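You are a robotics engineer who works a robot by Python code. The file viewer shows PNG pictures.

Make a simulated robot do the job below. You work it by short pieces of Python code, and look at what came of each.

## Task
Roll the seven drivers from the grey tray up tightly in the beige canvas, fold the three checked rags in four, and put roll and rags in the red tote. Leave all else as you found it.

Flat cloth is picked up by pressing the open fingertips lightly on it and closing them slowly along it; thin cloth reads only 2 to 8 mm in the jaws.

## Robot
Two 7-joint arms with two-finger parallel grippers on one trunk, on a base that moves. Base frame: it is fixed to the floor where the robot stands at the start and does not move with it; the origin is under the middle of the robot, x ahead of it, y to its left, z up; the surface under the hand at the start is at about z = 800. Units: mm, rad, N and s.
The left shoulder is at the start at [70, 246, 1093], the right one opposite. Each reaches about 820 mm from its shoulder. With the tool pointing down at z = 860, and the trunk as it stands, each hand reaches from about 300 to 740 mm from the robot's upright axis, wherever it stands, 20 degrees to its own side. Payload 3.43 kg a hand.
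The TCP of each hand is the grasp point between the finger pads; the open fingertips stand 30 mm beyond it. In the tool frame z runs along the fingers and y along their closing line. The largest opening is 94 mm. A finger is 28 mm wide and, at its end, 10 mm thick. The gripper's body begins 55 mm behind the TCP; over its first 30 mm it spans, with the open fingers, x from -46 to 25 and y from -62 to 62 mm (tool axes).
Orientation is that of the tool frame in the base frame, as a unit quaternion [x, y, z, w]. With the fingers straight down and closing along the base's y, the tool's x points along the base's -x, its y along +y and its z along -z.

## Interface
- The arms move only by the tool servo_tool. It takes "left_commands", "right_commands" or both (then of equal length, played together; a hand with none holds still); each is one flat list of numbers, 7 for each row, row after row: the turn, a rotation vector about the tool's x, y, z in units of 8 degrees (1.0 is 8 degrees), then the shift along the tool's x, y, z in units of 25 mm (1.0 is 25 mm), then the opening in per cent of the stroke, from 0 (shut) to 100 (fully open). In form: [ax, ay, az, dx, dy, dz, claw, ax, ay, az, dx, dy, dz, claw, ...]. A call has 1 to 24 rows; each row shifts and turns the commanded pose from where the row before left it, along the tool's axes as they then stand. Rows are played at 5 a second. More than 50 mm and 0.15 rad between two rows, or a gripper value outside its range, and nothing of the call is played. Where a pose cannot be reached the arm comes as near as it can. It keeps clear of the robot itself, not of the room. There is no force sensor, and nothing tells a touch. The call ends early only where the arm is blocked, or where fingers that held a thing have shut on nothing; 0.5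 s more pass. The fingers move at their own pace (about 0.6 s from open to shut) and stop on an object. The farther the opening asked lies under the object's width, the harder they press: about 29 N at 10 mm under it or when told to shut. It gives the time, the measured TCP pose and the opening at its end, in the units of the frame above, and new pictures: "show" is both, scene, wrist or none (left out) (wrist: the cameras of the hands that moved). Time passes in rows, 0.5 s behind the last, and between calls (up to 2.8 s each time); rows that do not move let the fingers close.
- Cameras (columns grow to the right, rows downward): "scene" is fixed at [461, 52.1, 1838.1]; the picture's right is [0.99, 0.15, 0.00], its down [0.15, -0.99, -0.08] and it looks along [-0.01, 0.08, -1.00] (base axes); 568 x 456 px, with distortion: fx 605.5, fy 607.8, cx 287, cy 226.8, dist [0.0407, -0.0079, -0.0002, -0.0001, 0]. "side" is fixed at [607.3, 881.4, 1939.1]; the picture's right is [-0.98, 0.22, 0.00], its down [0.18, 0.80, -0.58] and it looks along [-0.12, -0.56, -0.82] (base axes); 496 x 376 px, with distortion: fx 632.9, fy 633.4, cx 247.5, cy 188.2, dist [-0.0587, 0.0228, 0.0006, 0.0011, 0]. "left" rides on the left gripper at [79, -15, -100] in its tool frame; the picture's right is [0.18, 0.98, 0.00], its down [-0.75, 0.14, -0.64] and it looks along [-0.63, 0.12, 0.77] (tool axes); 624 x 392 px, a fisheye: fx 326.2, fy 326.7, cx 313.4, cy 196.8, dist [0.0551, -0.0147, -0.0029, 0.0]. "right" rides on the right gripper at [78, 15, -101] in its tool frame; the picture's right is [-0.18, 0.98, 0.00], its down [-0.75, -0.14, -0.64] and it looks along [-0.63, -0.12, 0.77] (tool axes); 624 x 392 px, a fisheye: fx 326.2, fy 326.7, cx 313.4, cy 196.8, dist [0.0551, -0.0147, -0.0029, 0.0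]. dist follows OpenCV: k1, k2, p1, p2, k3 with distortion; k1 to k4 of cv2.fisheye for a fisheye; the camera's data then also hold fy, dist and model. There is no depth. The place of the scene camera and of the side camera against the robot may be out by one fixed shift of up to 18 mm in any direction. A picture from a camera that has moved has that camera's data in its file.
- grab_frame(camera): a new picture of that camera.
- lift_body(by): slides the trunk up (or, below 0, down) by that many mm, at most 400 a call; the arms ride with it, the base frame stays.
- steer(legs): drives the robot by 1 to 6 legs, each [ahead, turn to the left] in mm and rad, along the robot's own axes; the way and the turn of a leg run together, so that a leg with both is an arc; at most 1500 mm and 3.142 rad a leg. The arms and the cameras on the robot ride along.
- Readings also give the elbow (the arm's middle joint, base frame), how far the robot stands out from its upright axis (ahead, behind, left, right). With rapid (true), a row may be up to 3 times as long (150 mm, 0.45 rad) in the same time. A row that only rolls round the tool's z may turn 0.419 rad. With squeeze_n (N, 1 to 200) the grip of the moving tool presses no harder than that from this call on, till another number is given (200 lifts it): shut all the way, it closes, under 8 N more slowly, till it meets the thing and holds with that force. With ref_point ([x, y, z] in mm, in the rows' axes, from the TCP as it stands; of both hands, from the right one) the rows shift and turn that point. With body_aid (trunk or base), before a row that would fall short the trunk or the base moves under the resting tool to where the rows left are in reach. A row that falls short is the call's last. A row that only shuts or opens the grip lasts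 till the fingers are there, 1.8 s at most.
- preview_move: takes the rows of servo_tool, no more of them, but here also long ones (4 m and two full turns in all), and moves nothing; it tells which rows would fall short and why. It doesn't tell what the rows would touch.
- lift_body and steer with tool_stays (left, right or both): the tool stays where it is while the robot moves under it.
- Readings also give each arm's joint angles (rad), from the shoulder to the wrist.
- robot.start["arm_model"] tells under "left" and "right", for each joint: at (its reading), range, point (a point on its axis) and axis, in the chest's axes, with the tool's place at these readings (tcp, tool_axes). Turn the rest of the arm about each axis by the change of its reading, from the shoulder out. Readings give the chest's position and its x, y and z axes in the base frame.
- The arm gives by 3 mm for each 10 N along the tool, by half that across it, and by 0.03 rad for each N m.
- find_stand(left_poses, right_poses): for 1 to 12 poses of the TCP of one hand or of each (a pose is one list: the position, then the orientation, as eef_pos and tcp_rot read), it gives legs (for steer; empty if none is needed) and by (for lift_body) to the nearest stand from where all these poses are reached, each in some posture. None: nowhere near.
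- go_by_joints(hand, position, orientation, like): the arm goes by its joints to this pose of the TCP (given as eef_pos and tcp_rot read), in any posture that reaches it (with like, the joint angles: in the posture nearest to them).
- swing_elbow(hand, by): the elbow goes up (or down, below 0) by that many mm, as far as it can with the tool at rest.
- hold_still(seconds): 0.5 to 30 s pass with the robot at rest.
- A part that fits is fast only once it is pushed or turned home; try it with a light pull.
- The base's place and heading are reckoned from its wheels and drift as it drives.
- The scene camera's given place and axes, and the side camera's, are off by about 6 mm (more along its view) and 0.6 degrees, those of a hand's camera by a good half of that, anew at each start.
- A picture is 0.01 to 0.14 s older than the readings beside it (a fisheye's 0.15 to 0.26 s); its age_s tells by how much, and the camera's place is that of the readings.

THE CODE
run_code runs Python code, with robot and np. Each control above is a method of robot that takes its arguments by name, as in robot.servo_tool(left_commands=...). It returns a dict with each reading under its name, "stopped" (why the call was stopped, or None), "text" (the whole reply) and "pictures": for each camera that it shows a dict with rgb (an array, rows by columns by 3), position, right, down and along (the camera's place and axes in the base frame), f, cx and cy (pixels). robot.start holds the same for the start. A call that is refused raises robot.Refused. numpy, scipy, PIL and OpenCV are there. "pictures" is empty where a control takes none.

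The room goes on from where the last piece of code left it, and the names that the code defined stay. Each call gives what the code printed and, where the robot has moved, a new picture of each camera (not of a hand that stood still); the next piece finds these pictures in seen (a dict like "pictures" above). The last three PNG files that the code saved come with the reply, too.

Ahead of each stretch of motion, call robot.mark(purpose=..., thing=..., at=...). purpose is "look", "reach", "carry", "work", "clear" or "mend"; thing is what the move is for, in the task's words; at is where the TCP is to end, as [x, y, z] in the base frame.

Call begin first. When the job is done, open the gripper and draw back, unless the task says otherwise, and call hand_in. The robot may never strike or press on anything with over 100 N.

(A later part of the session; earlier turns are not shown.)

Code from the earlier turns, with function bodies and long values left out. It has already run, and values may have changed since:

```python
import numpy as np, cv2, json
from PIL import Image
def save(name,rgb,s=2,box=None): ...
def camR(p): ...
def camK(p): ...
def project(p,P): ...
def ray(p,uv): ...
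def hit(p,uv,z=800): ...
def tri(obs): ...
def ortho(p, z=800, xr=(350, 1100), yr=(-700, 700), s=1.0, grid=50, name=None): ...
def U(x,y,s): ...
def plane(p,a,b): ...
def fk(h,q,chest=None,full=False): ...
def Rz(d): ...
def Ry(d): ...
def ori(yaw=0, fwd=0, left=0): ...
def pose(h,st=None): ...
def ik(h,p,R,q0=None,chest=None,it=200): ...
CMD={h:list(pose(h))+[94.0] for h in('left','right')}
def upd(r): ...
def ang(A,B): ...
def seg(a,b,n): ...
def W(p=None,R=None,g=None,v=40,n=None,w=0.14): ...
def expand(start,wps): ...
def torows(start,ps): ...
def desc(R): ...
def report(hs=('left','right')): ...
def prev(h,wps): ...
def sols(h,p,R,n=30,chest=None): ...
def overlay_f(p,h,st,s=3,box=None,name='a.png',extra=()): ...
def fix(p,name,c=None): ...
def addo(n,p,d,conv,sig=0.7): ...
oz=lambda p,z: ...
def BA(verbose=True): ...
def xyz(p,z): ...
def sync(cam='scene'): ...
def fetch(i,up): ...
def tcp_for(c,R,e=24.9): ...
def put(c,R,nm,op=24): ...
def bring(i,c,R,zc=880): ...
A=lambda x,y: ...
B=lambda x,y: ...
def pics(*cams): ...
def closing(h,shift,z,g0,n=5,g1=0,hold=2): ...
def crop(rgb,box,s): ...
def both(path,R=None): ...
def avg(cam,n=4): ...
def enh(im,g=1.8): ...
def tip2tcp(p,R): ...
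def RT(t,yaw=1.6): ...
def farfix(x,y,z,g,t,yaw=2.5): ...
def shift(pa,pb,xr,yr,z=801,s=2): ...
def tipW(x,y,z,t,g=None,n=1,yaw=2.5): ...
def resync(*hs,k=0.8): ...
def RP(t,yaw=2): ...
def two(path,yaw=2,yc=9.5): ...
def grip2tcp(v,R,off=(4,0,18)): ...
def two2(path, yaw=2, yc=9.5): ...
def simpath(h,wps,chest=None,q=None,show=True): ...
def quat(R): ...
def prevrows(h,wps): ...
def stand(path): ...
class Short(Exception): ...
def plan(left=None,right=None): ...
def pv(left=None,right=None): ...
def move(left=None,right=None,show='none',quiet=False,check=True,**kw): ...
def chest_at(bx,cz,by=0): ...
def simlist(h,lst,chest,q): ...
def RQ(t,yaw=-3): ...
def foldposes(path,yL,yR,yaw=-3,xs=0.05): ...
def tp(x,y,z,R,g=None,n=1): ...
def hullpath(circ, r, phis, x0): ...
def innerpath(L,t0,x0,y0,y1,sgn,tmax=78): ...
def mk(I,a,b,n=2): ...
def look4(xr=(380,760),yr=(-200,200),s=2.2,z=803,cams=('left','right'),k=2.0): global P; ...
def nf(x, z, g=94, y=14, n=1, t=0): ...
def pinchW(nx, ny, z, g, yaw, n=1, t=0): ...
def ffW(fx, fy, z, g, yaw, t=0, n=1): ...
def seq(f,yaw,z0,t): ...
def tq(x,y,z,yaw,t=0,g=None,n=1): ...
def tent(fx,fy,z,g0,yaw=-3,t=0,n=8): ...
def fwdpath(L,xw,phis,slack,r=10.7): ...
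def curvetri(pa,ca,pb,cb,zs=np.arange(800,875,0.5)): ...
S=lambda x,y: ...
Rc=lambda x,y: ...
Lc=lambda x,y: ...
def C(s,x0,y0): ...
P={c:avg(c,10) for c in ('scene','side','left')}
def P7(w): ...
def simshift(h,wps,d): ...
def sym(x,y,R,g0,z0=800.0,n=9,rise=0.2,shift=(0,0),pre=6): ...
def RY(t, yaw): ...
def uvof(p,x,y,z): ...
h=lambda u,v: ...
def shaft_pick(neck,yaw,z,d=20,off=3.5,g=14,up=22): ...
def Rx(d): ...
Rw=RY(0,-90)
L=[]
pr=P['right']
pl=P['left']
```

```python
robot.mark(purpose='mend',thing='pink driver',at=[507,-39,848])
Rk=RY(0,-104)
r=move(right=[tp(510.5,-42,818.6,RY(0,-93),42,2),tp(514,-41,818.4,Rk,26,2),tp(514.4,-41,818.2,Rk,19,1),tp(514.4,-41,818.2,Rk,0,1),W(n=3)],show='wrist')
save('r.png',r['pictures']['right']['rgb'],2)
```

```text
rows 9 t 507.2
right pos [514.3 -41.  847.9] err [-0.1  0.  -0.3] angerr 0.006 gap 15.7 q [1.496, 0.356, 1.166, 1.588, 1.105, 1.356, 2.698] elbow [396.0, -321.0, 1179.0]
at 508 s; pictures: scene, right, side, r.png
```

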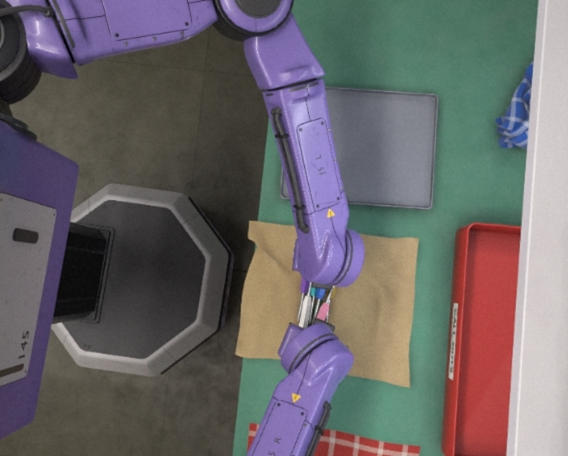

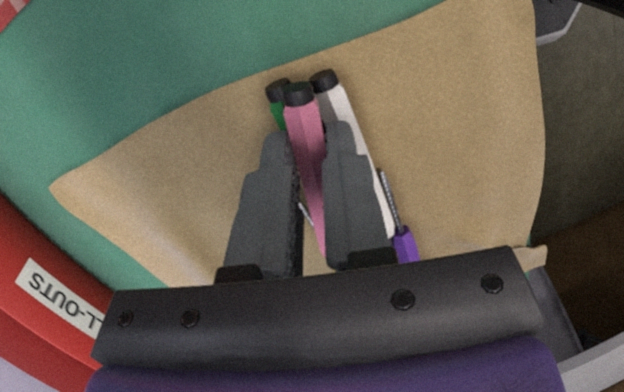

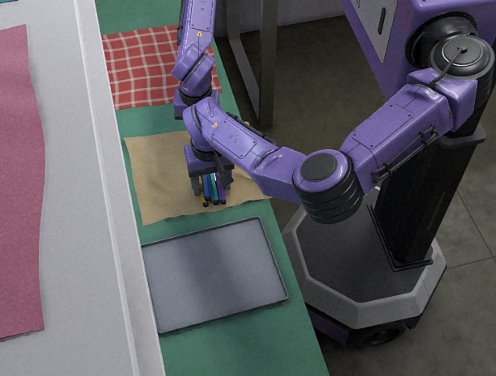

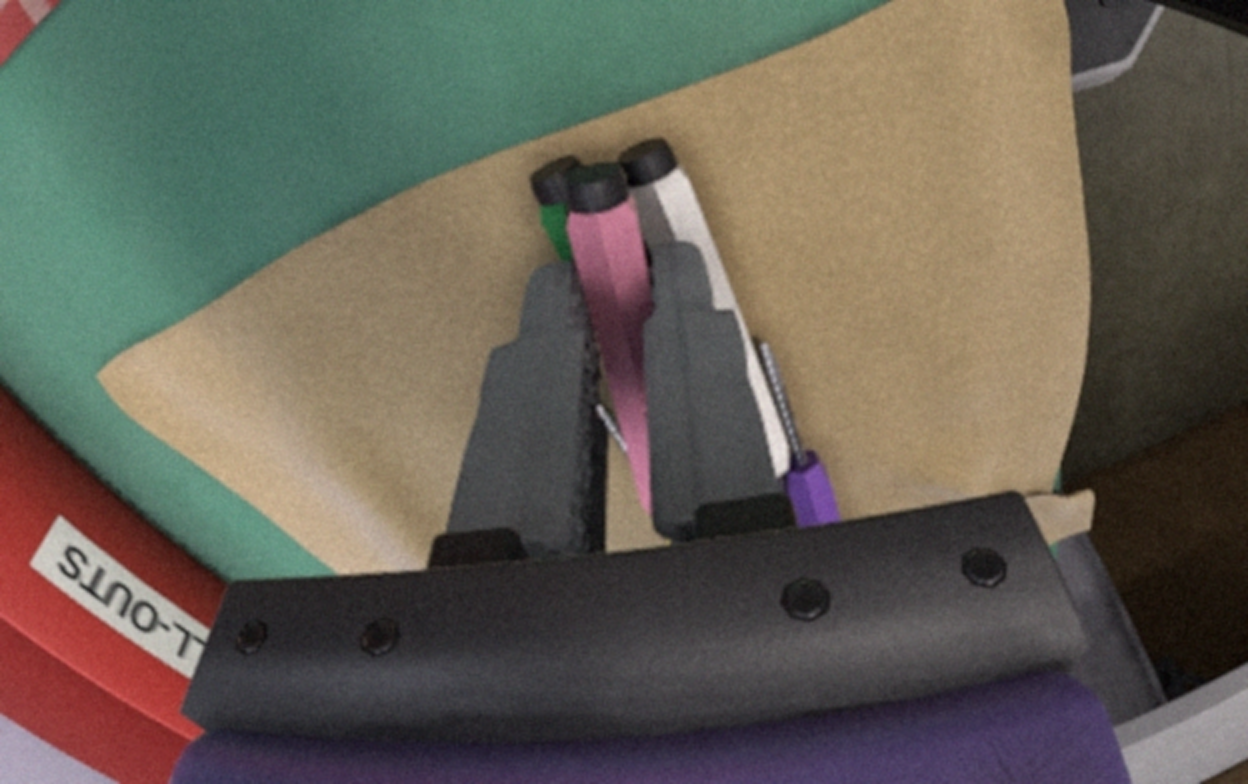

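```python
Rn=RY(0,-91.5)
r=move(right=[tp(514,-41,831,Rk,0,2),tp(509,-37,833,RY(0,-95),0,2),tp(506,-35,830,Rn,0,1),tp(506,-35,818,Rn,0,3),W(n=1),tp(506,-35,818.3,Rn,20,2),tp(506,-35,830,Rn,21,2)])
look4(xr=(440,660),yr=(-100,170),s=3.3,z=818,cams=('left','right'))
```

```text
rows 13 t 511.0
right pos [506.2 -35.1 860.2] err [ 0.2 -0.1  0.2] angerr 0.003 gap 19.5 q [1.536, 0.353, 1.155, 1.63, 1.122, 1.358, 2.513] elbow [397.0, -320.0, 1190.0]
at 511 s; pictures: scene, right, side, a.png, l.png, r.png
```

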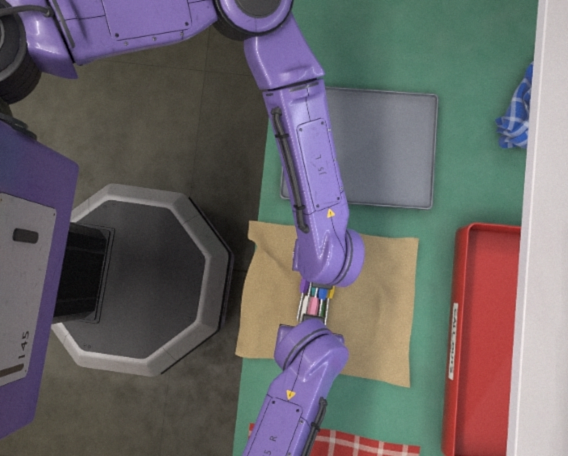

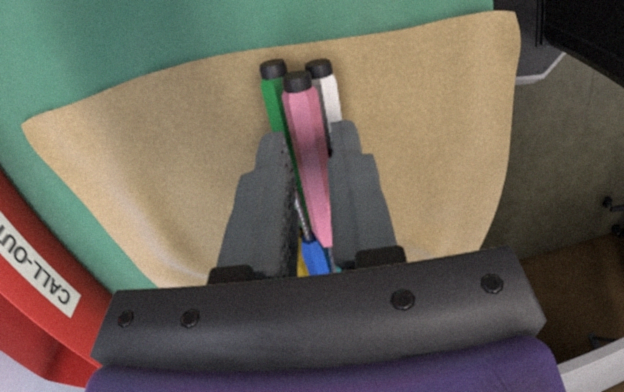

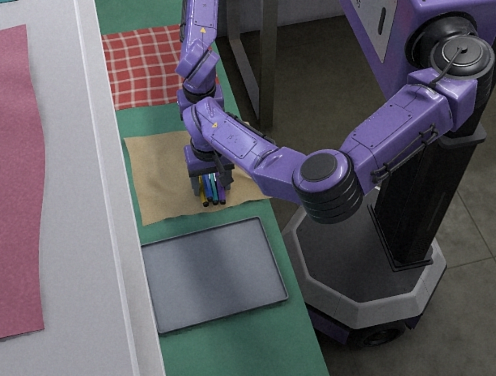

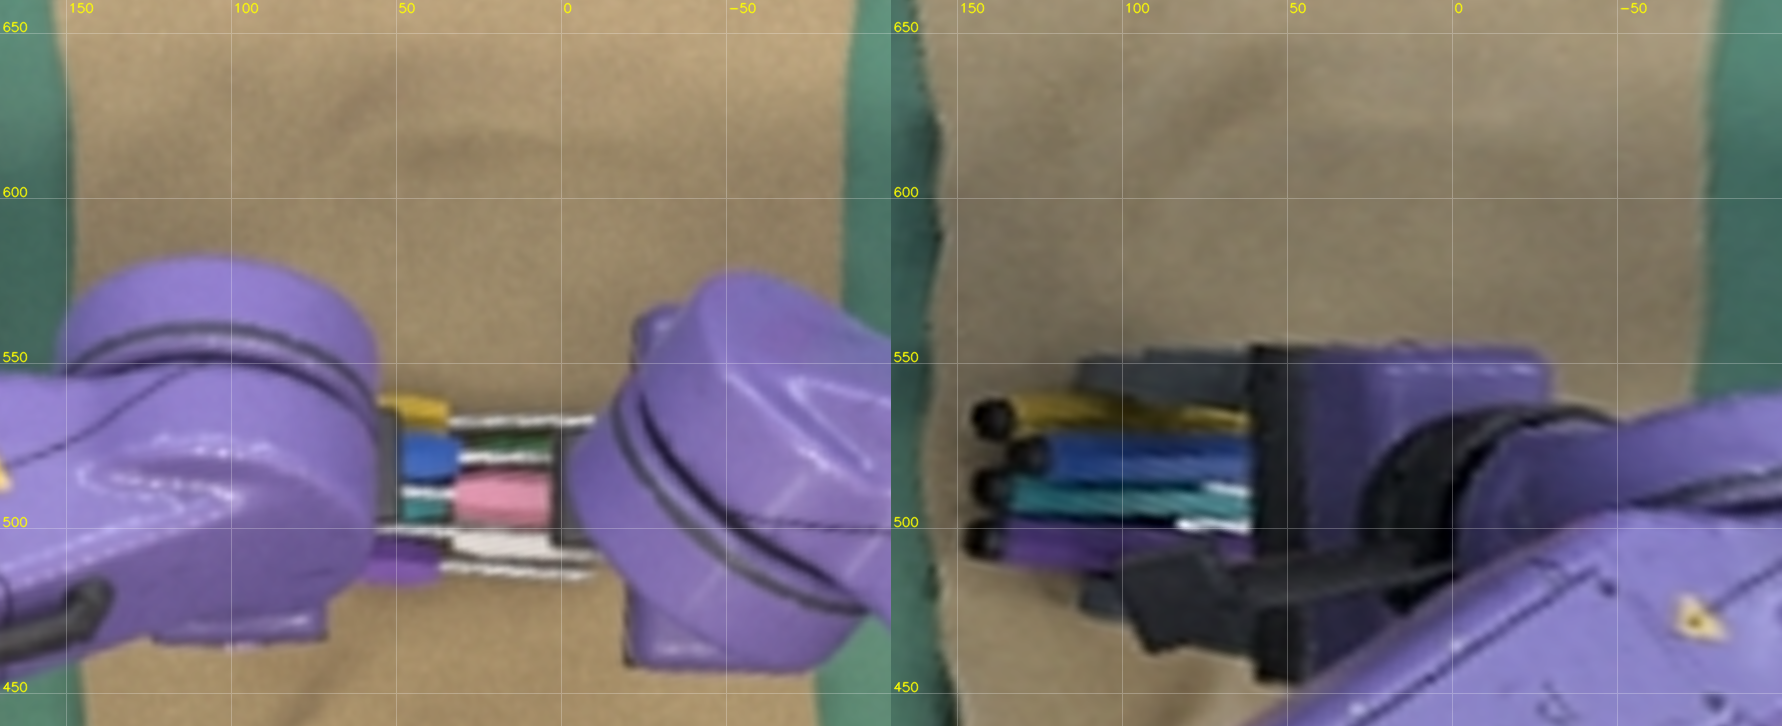

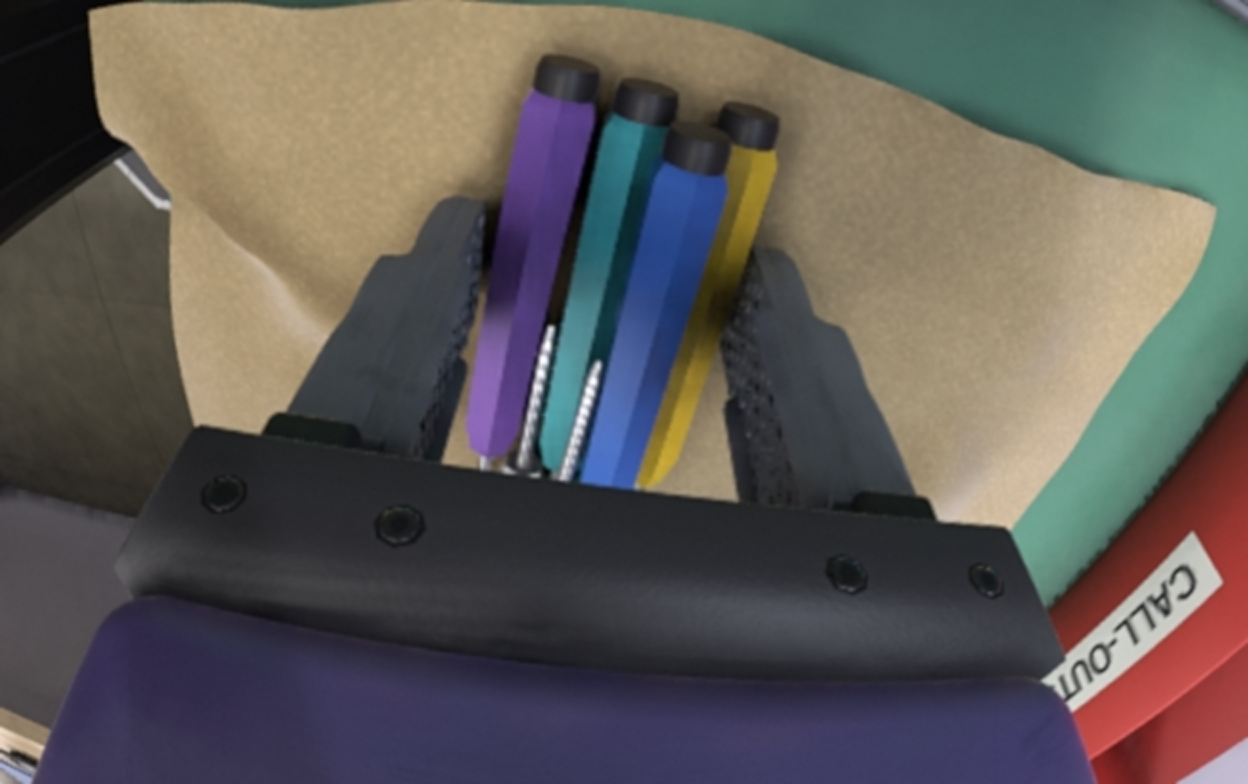

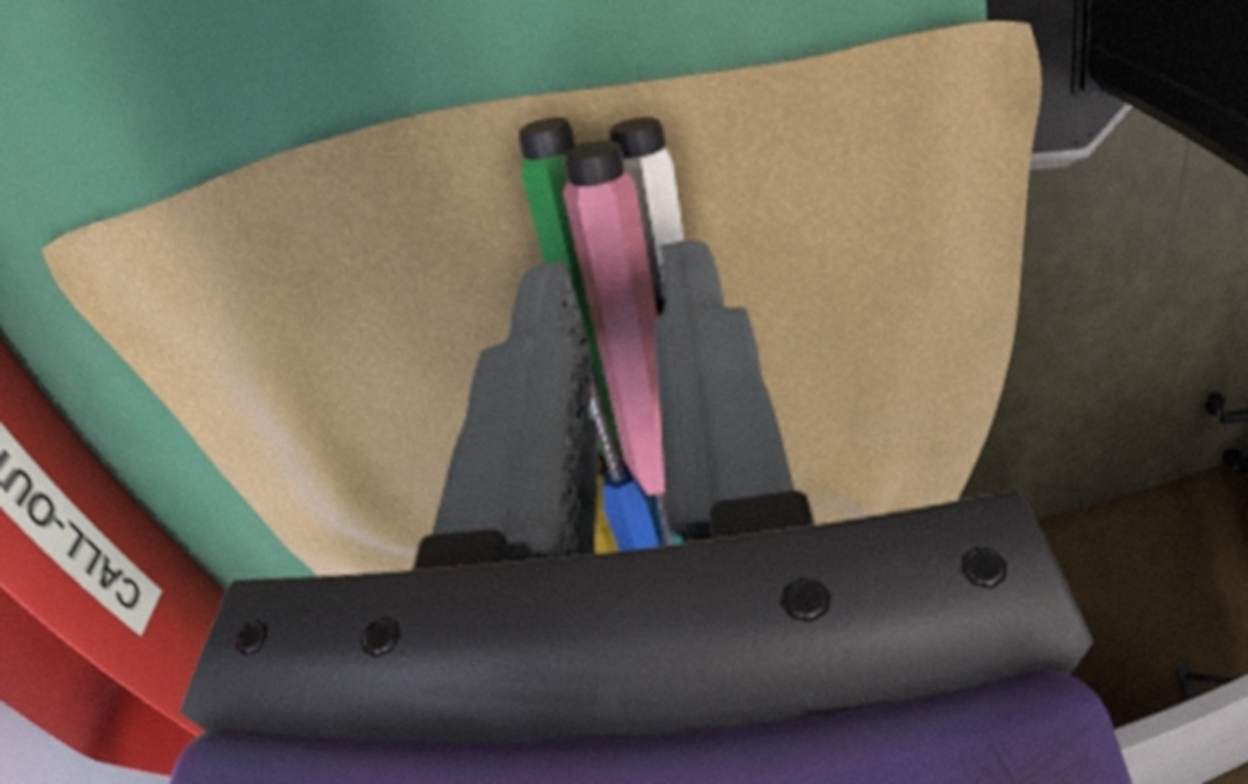

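```python
robot.mark(purpose='reach',thing='beige canvas',at=[350,134,830])
L=[tq(513,96,812,1,0,58,2),tq(513,96,836,1,0,58,3),tq(490,135,865,1.5,8,50,4),tq(440,160,875,2,25,40,7),tq(385,150,850,2.3,45,38,6),tq(368,135,818,2.3,55,38,4)]
Rr=[tp(506,-37,845,Rn,22,2)]
N=22
for k in range(1,N+1):
    f=k/N;s=f*f*(3-2*f)
    R_=Rz(2.3*f)@RY(55*max(0,(f-0.3)/0.7)**1.3,-91.5+181.5*min(1,f*1.0))
    pos=np.array([506+(376-506)*s,-37-31*f-55*np.sin(np.pi*f)**0.8,845+35*np.sin(np.pi*f)-27*f**3])
    Rr.append(W(tip2tcp(pos,R_),R_,22+16*f,n=1,w=0.148))
print(ang(Rr[-1]['R'],RT(55,2.3)))
ps,n=plan(L,Rr);print(n,len(expand(CMD['left'],L)))
print(pv(L,Rr))
print(min(np.linalg.norm(a[0]-b[0]) for a,b in zip(ps['left'],ps['right'])))
for i in range(0,n,3): print(i,np.round(ps['left'][i][0]),np.round(ps['right'][i][0]),np.round(ps['right'][i][0]+ps['right'][i][1]@[78,15,-101]))
```

```text
0.0017453292519938994
39 26
every row is in reach
135.38302146133393
0 [513.  96. 838.] [506. -36. 868.] [ 489. -114.  968.]
3 [513.  96. 858.] [503. -60. 885.] [ 509. -139.  986.]
6 [499. 115. 880.] [489. -83. 898.] [ 528. -152.  999.]
9 [477. 138. 896.] [470. -97. 905.] [ 529. -148. 1007.]
12 [452. 149. 899.] [ 456. -103.  907.] [ 518. -139. 1013.]
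15 [427. 160. 902.] [ 441. -107.  906.] [ 500. -127. 1018.]
18 [396. 154. 887.] [ 425. -109.  904.] [ 477. -112. 1022.]
21 [364. 149. 871.] [ 409. -108.  900.] [ 449.  -95. 1021.]
24 [349. 138. 844.] [ 394. -106.  893.] [ 418.  -77. 1016.]
27 [343. 134. 835.] [ 381. -102.  884.] [ 384.  -58. 1004.]
30 [343. 134. 835.] [369. -97. 873.] [350. -40. 987.]
33 [343. 134. 835.] [360. -89. 860.] [318. -22. 962.]
36 [343. 134. 835.] [354. -79. 846.] [290.  -6. 930.]
at 511 s; pictures: scene, side
```

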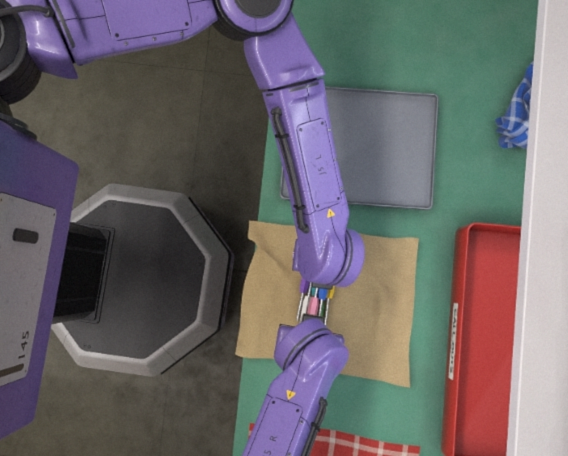

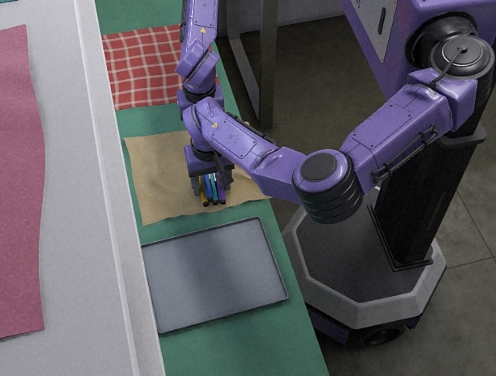

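```python
robot.mark(purpose='clear',thing='drivers',at=[513,96,866])
r=move(left=L[:2],right=Rr[:1])
look4(xr=(440,660),yr=(-100,170),s=3.3,z=812,cams=('left','right'))
```

```text
rows 5 t 512.4
left pos [513.6  95.9 867.6] err [ 0.6 -0.1  1.6] angerr 0.004 gap 57.4 q [1.417, 0.574, 1.319, 1.724, -1.325, -1.497, 0.075] elbow [369.0, 380.0, 1164.0]
right pos [505.9 -36.9 875. ] err [-0.1  0.1  0. ] angerr 0.003 gap 22.6 q [1.566, 0.37, 1.166, 1.66, 1.134, 1.382, 2.506] elbow [396.0, -324.0, 1198.0]
at 512 s; pictures: scene, right, left, side, a.png, l.png, r.png
```

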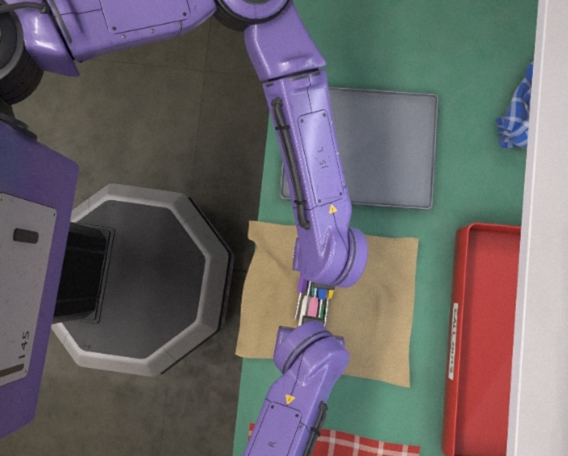

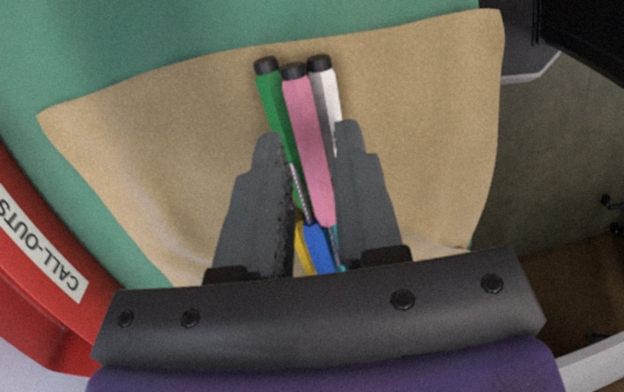

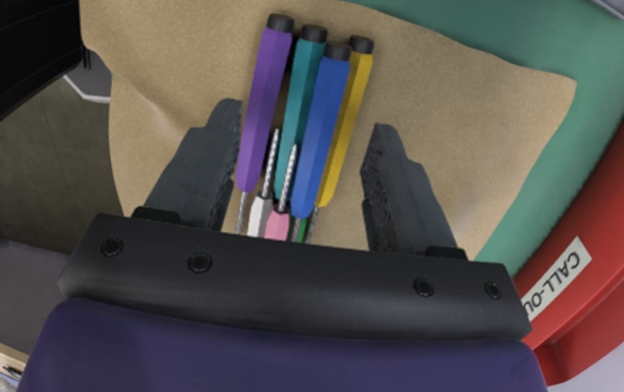

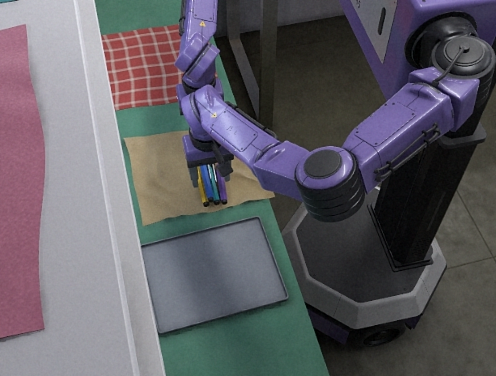

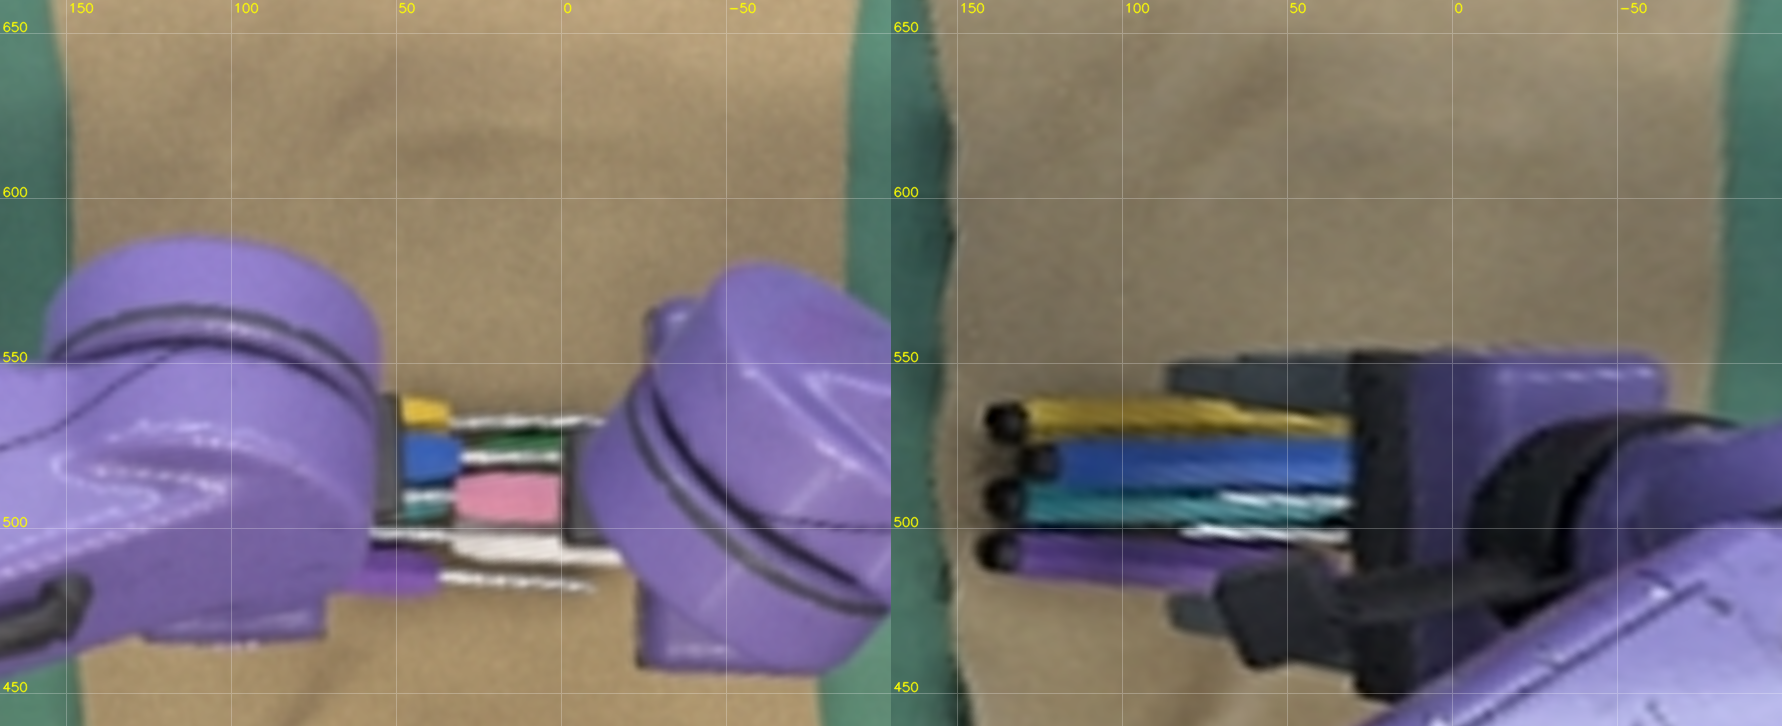

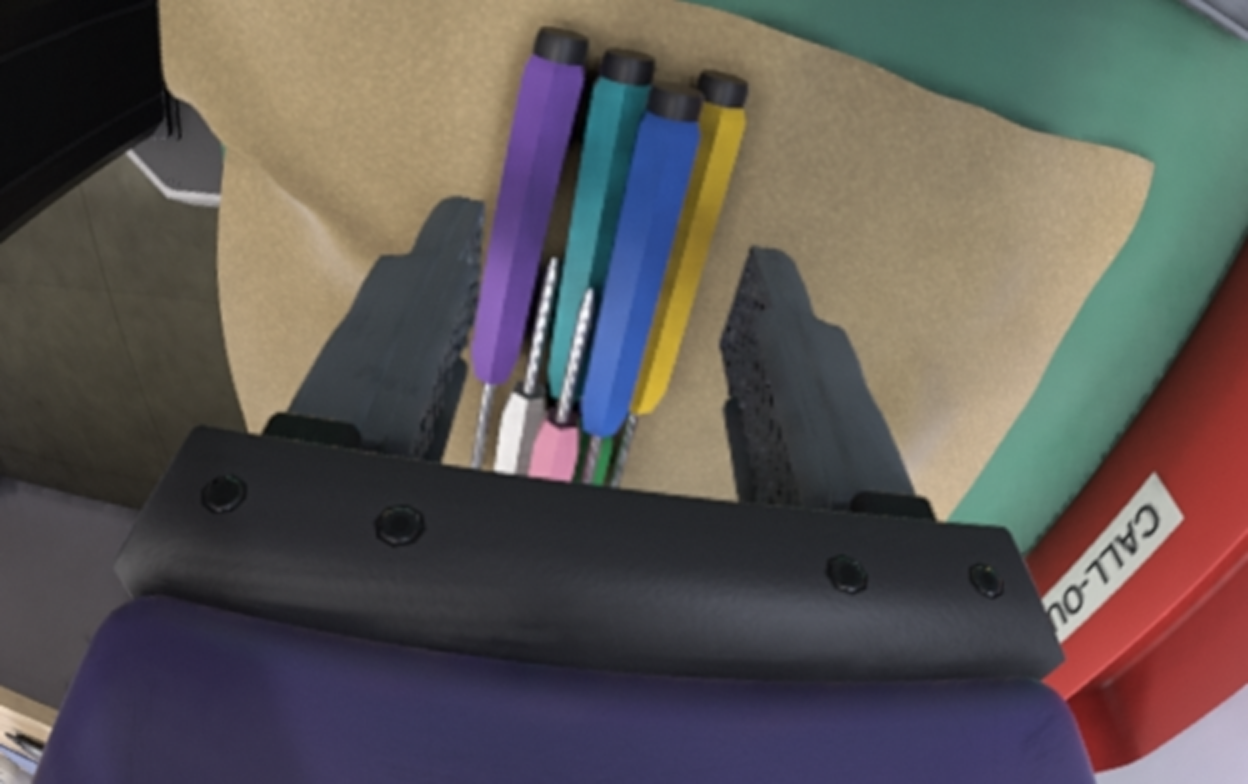

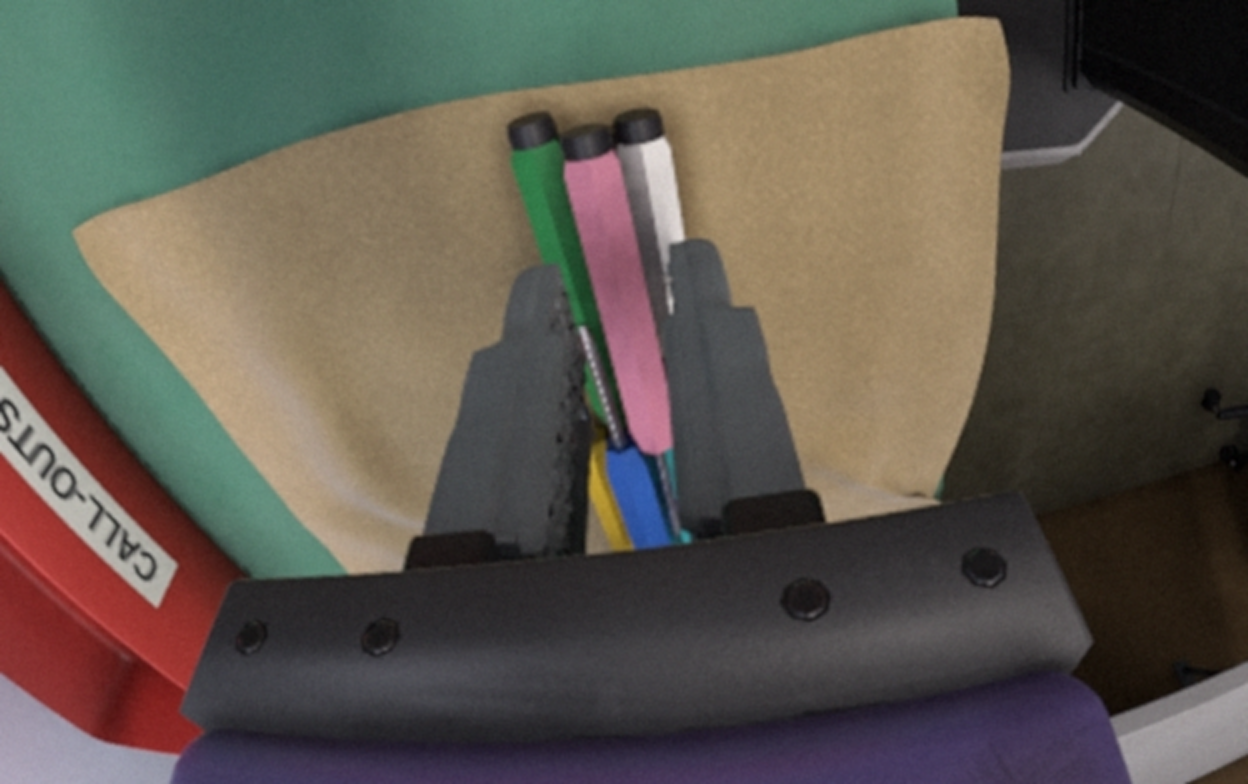

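```python
robot.mark(purpose='reach',thing='beige canvas',at=[343,134,835])
Rr2=[]
N=27
for k in range(1,N+1):
    f=k/N;s=f*f*(3-2*f)
    R_=Rz(2.3*f)@RY(55*max(0,(f-0.2)/0.8),-91.5+181.5*f)
    pos=np.array([506+(376-506)*s,-37-31*f-50*np.sin(np.pi*f)**0.8,845+35*np.sin(np.pi*f)-27*f**3])
    Rr2.append(W(tip2tcp(pos,R_),R_,22+16*f,n=1,w=0.148))
L2=[tq(490,135,865,1.5,8,50,5),tq(440,160,875,2,25,40,8),tq(385,150,850,2.3,45,38,8),tq(368,135,818,2.3,55,38,6)]
ps,n=plan(L2,Rr2);print(n)
r=move(left=L2,right=Rr2,squeeze_n=200)
look4(xr=(360,720),yr=(-200,200),s=2.2,z=803)
```

```text
27
rows 27 t 519.3
left pos [343.7 132.8 836.5] err [ 0.3 -1.2  1.3] angerr 0.004 gap 39.4 q [1.045, 0.677, 0.845, 2.34, -2.71, -2.201, 1.328] elbow [312.0, 411.0, 1074.0]
right pos [352.  -69.3 835.7] err [ 0.6 -0.3  0.5] angerr 0.005 gap 37.6 q [1.723, -0.41, 0.473, 2.243, -0.054, 1.953, 0.831] elbow [377.0, -118.0, 1225.0]
at 519 s; pictures: scene, right, left, side, a.png, l.png, r.png
```

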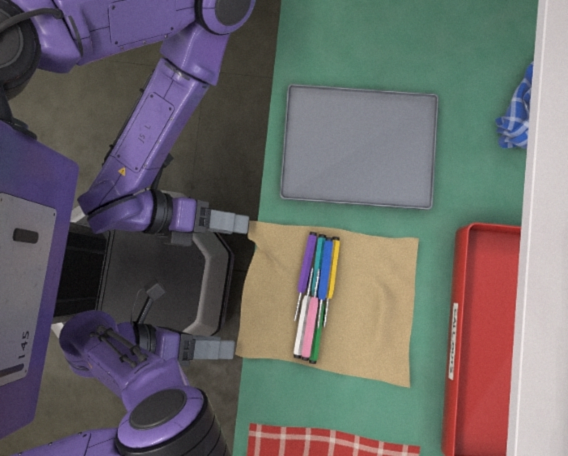

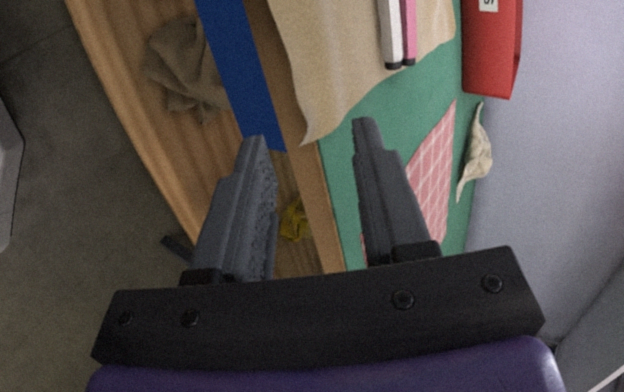

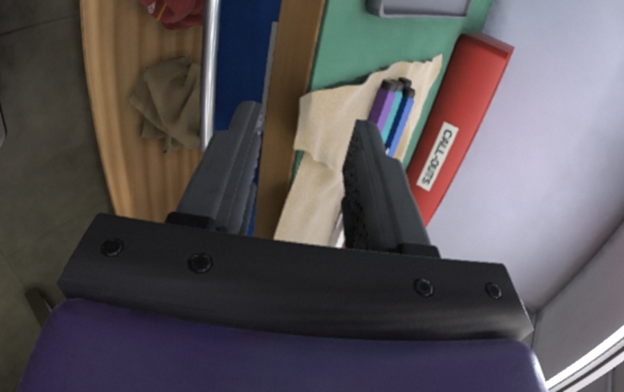

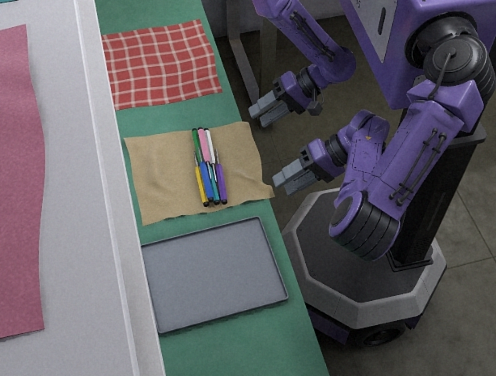

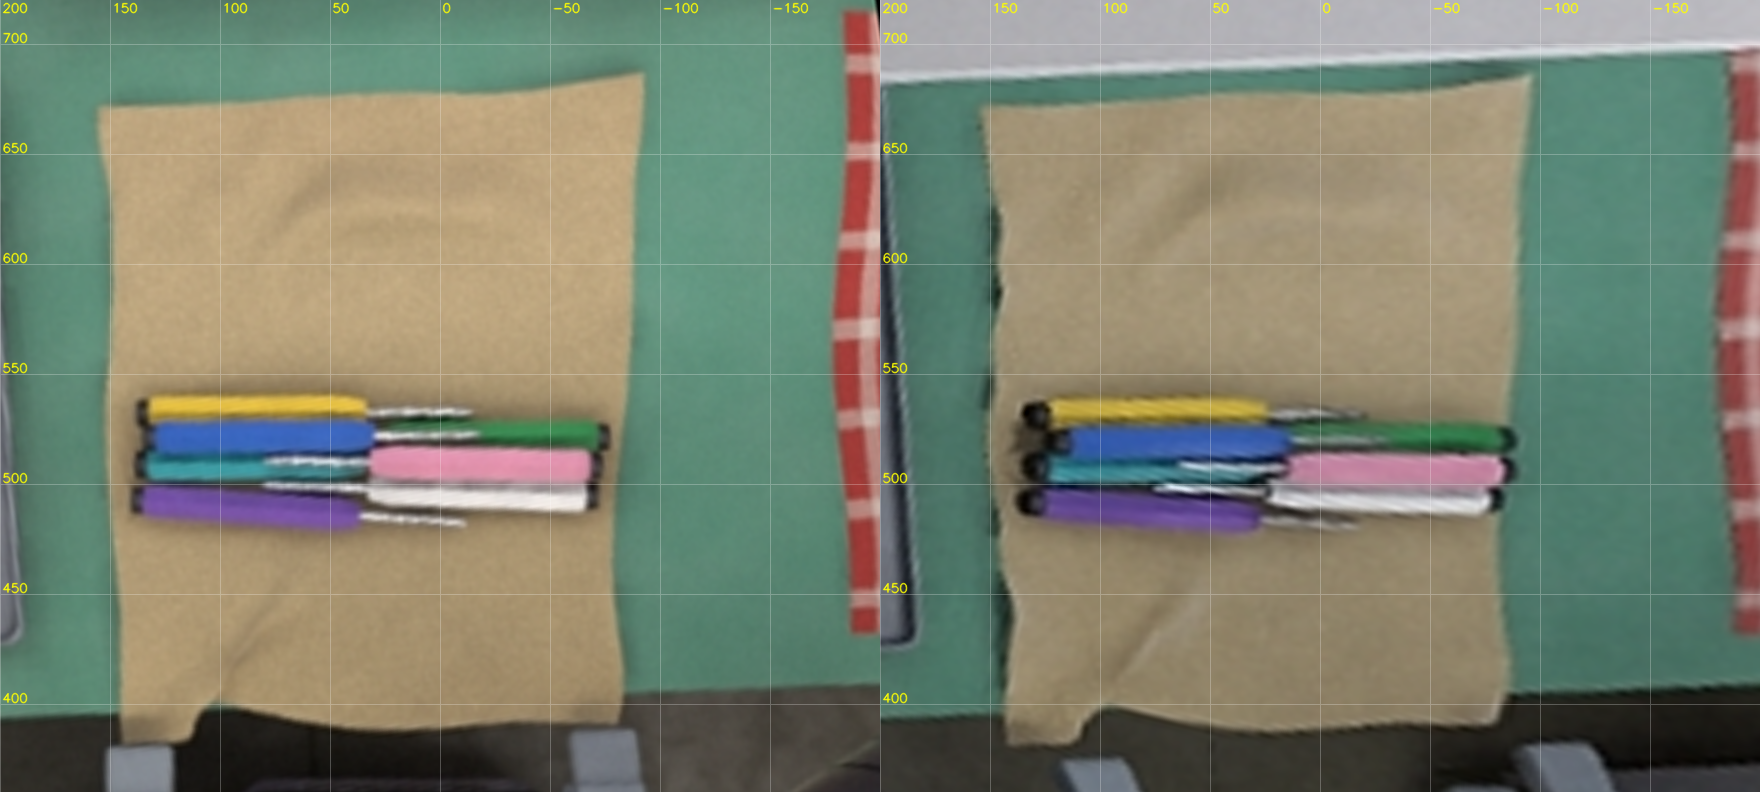

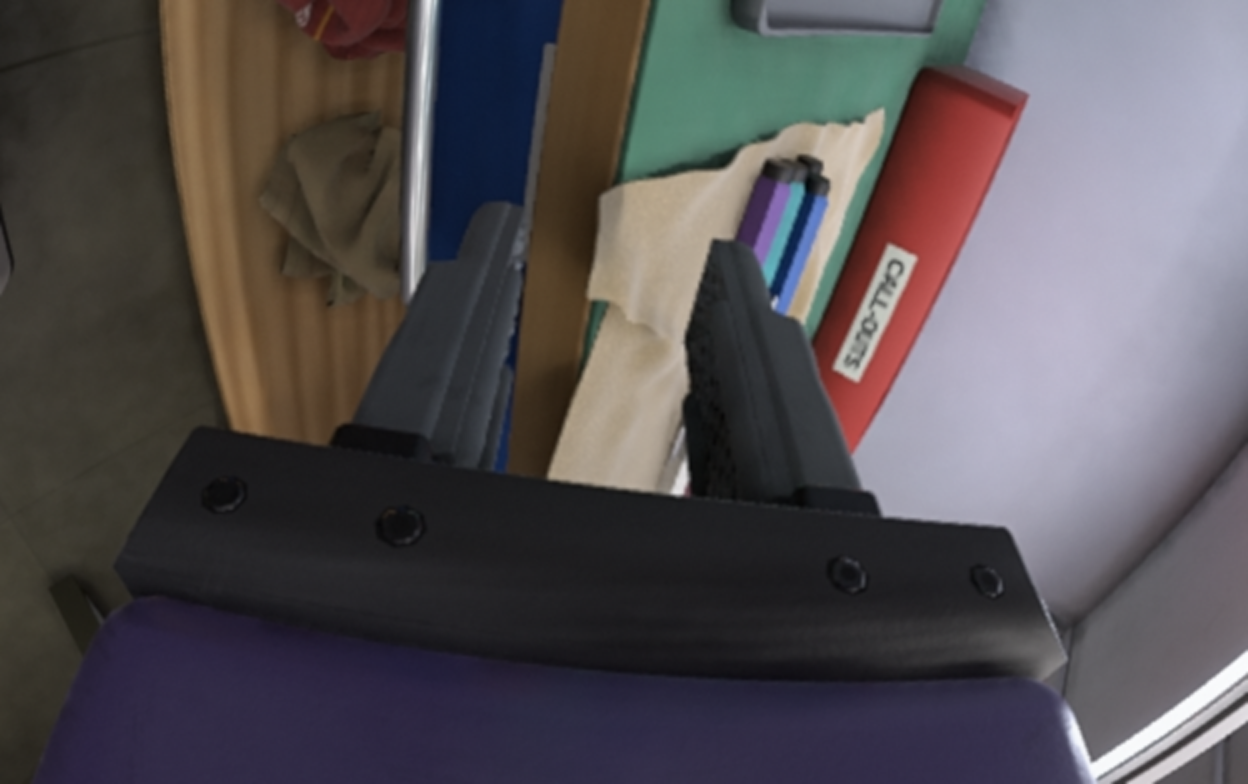

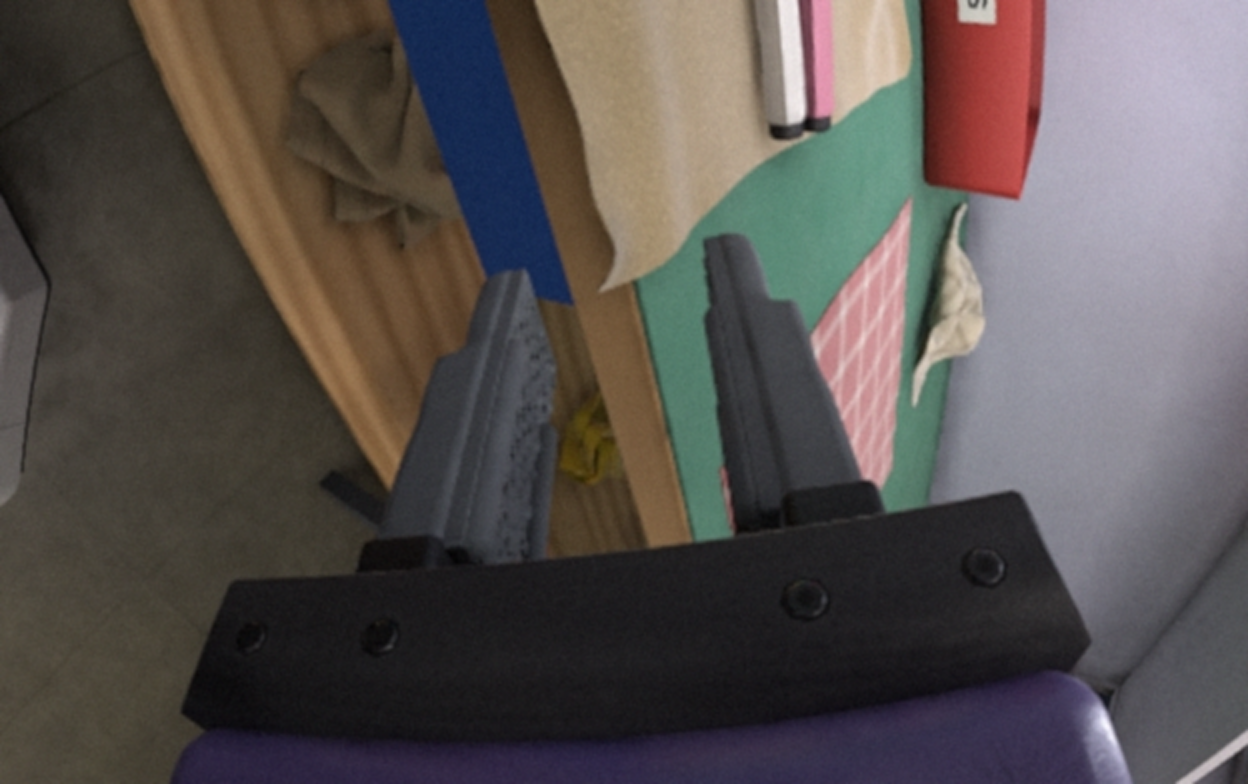

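```python
pl=P['left'];pr=P['right'];sc=P['scene']
print('edge L',hit(pl,h(621,170),800),hit(pl,h(651,2),800),hit(pl,h(588,350),800))
print('edge R',hit(pr,h(636,285),800),hit(pr,h(692,538),800))
print('corner L',tri([(pl,h(601,197)),(sc,uvof(sc,381,145,803))]))
print('corner L2',tri([(pl,h(588,297)),(sc,uvof(sc,383,113,803))]))
print('corner R',tri([(pr,h(601,291)),(sc,uvof(sc,391,-80,803))]))
print('edge R2',tri([(pr,h(603,225)),(sc,uvof(sc,391.5,-55,803))]))
```

```text
edge L [394.90307092 147.5658813  800.        ] [391.27781924 192.16418745 800.        ] [398.17404696  87.09584253 800.        ]
edge R [402.74323167 -81.84006477 800.        ] [ 409.35512766 -201.62185343  800.        ]
corner L (array([381.02233714, 144.53562967, 804.62563463]), [0.3, 0.3])
corner L2 (array([383.59693098, 113.47910363, 804.93179055]), [0.8, 0.8])
corner R (array([391.31703892, -79.66241602, 796.59162059]), [1.4, 1.4])
edge R2 (array([391.04862095, -56.14566428, 803.05917617]), [1.2, 1.2])
at 519 s; pictures: none, as the robot has not moved
```

```python
robot.mark(purpose='reach',thing='beige canvas',at=[370,131,818])
def edgegrip(x,y,z,yaw=2.3):
    return [tq(x-18,y,z+3,yaw,55,38,2),tq(x-6,y,z,yaw,55,38,2),tq(x,y,z,yaw,55,36,2)]+[tq(x,y,z,yaw,55,g,1) for g in (26,17,9,0)]+[W(n=2)]
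L=edgegrip(394.2,132,801.2);Rr=edgegrip(400.4,-67,800.6)
r=move(left=L,right=Rr)
look4(xr=(360,720),yr=(-200,200),s=2.2,z=803)
```

```text
rows 12 t 527.5
left pos [370.8 130.4 820.2] err [ 1.2 -0.6  1.8] angerr 0.005 gap 1.8 q [1.211, 0.552, 0.733, 2.262, -2.606, -2.126, 1.435] elbow [347.0, 382.0, 1099.0]
right pos [377.4 -68.2 819.4] err [ 1.6 -0.2  1.6] angerr 0.010 gap 2.6 q [1.628, -0.234, 0.469, 2.168, -0.22, 1.97, 0.665] elbow [396.0, -165.0, 1199.0]
at 528 s; pictures: scene, right, left, side, a.png, l.png, r.png
```

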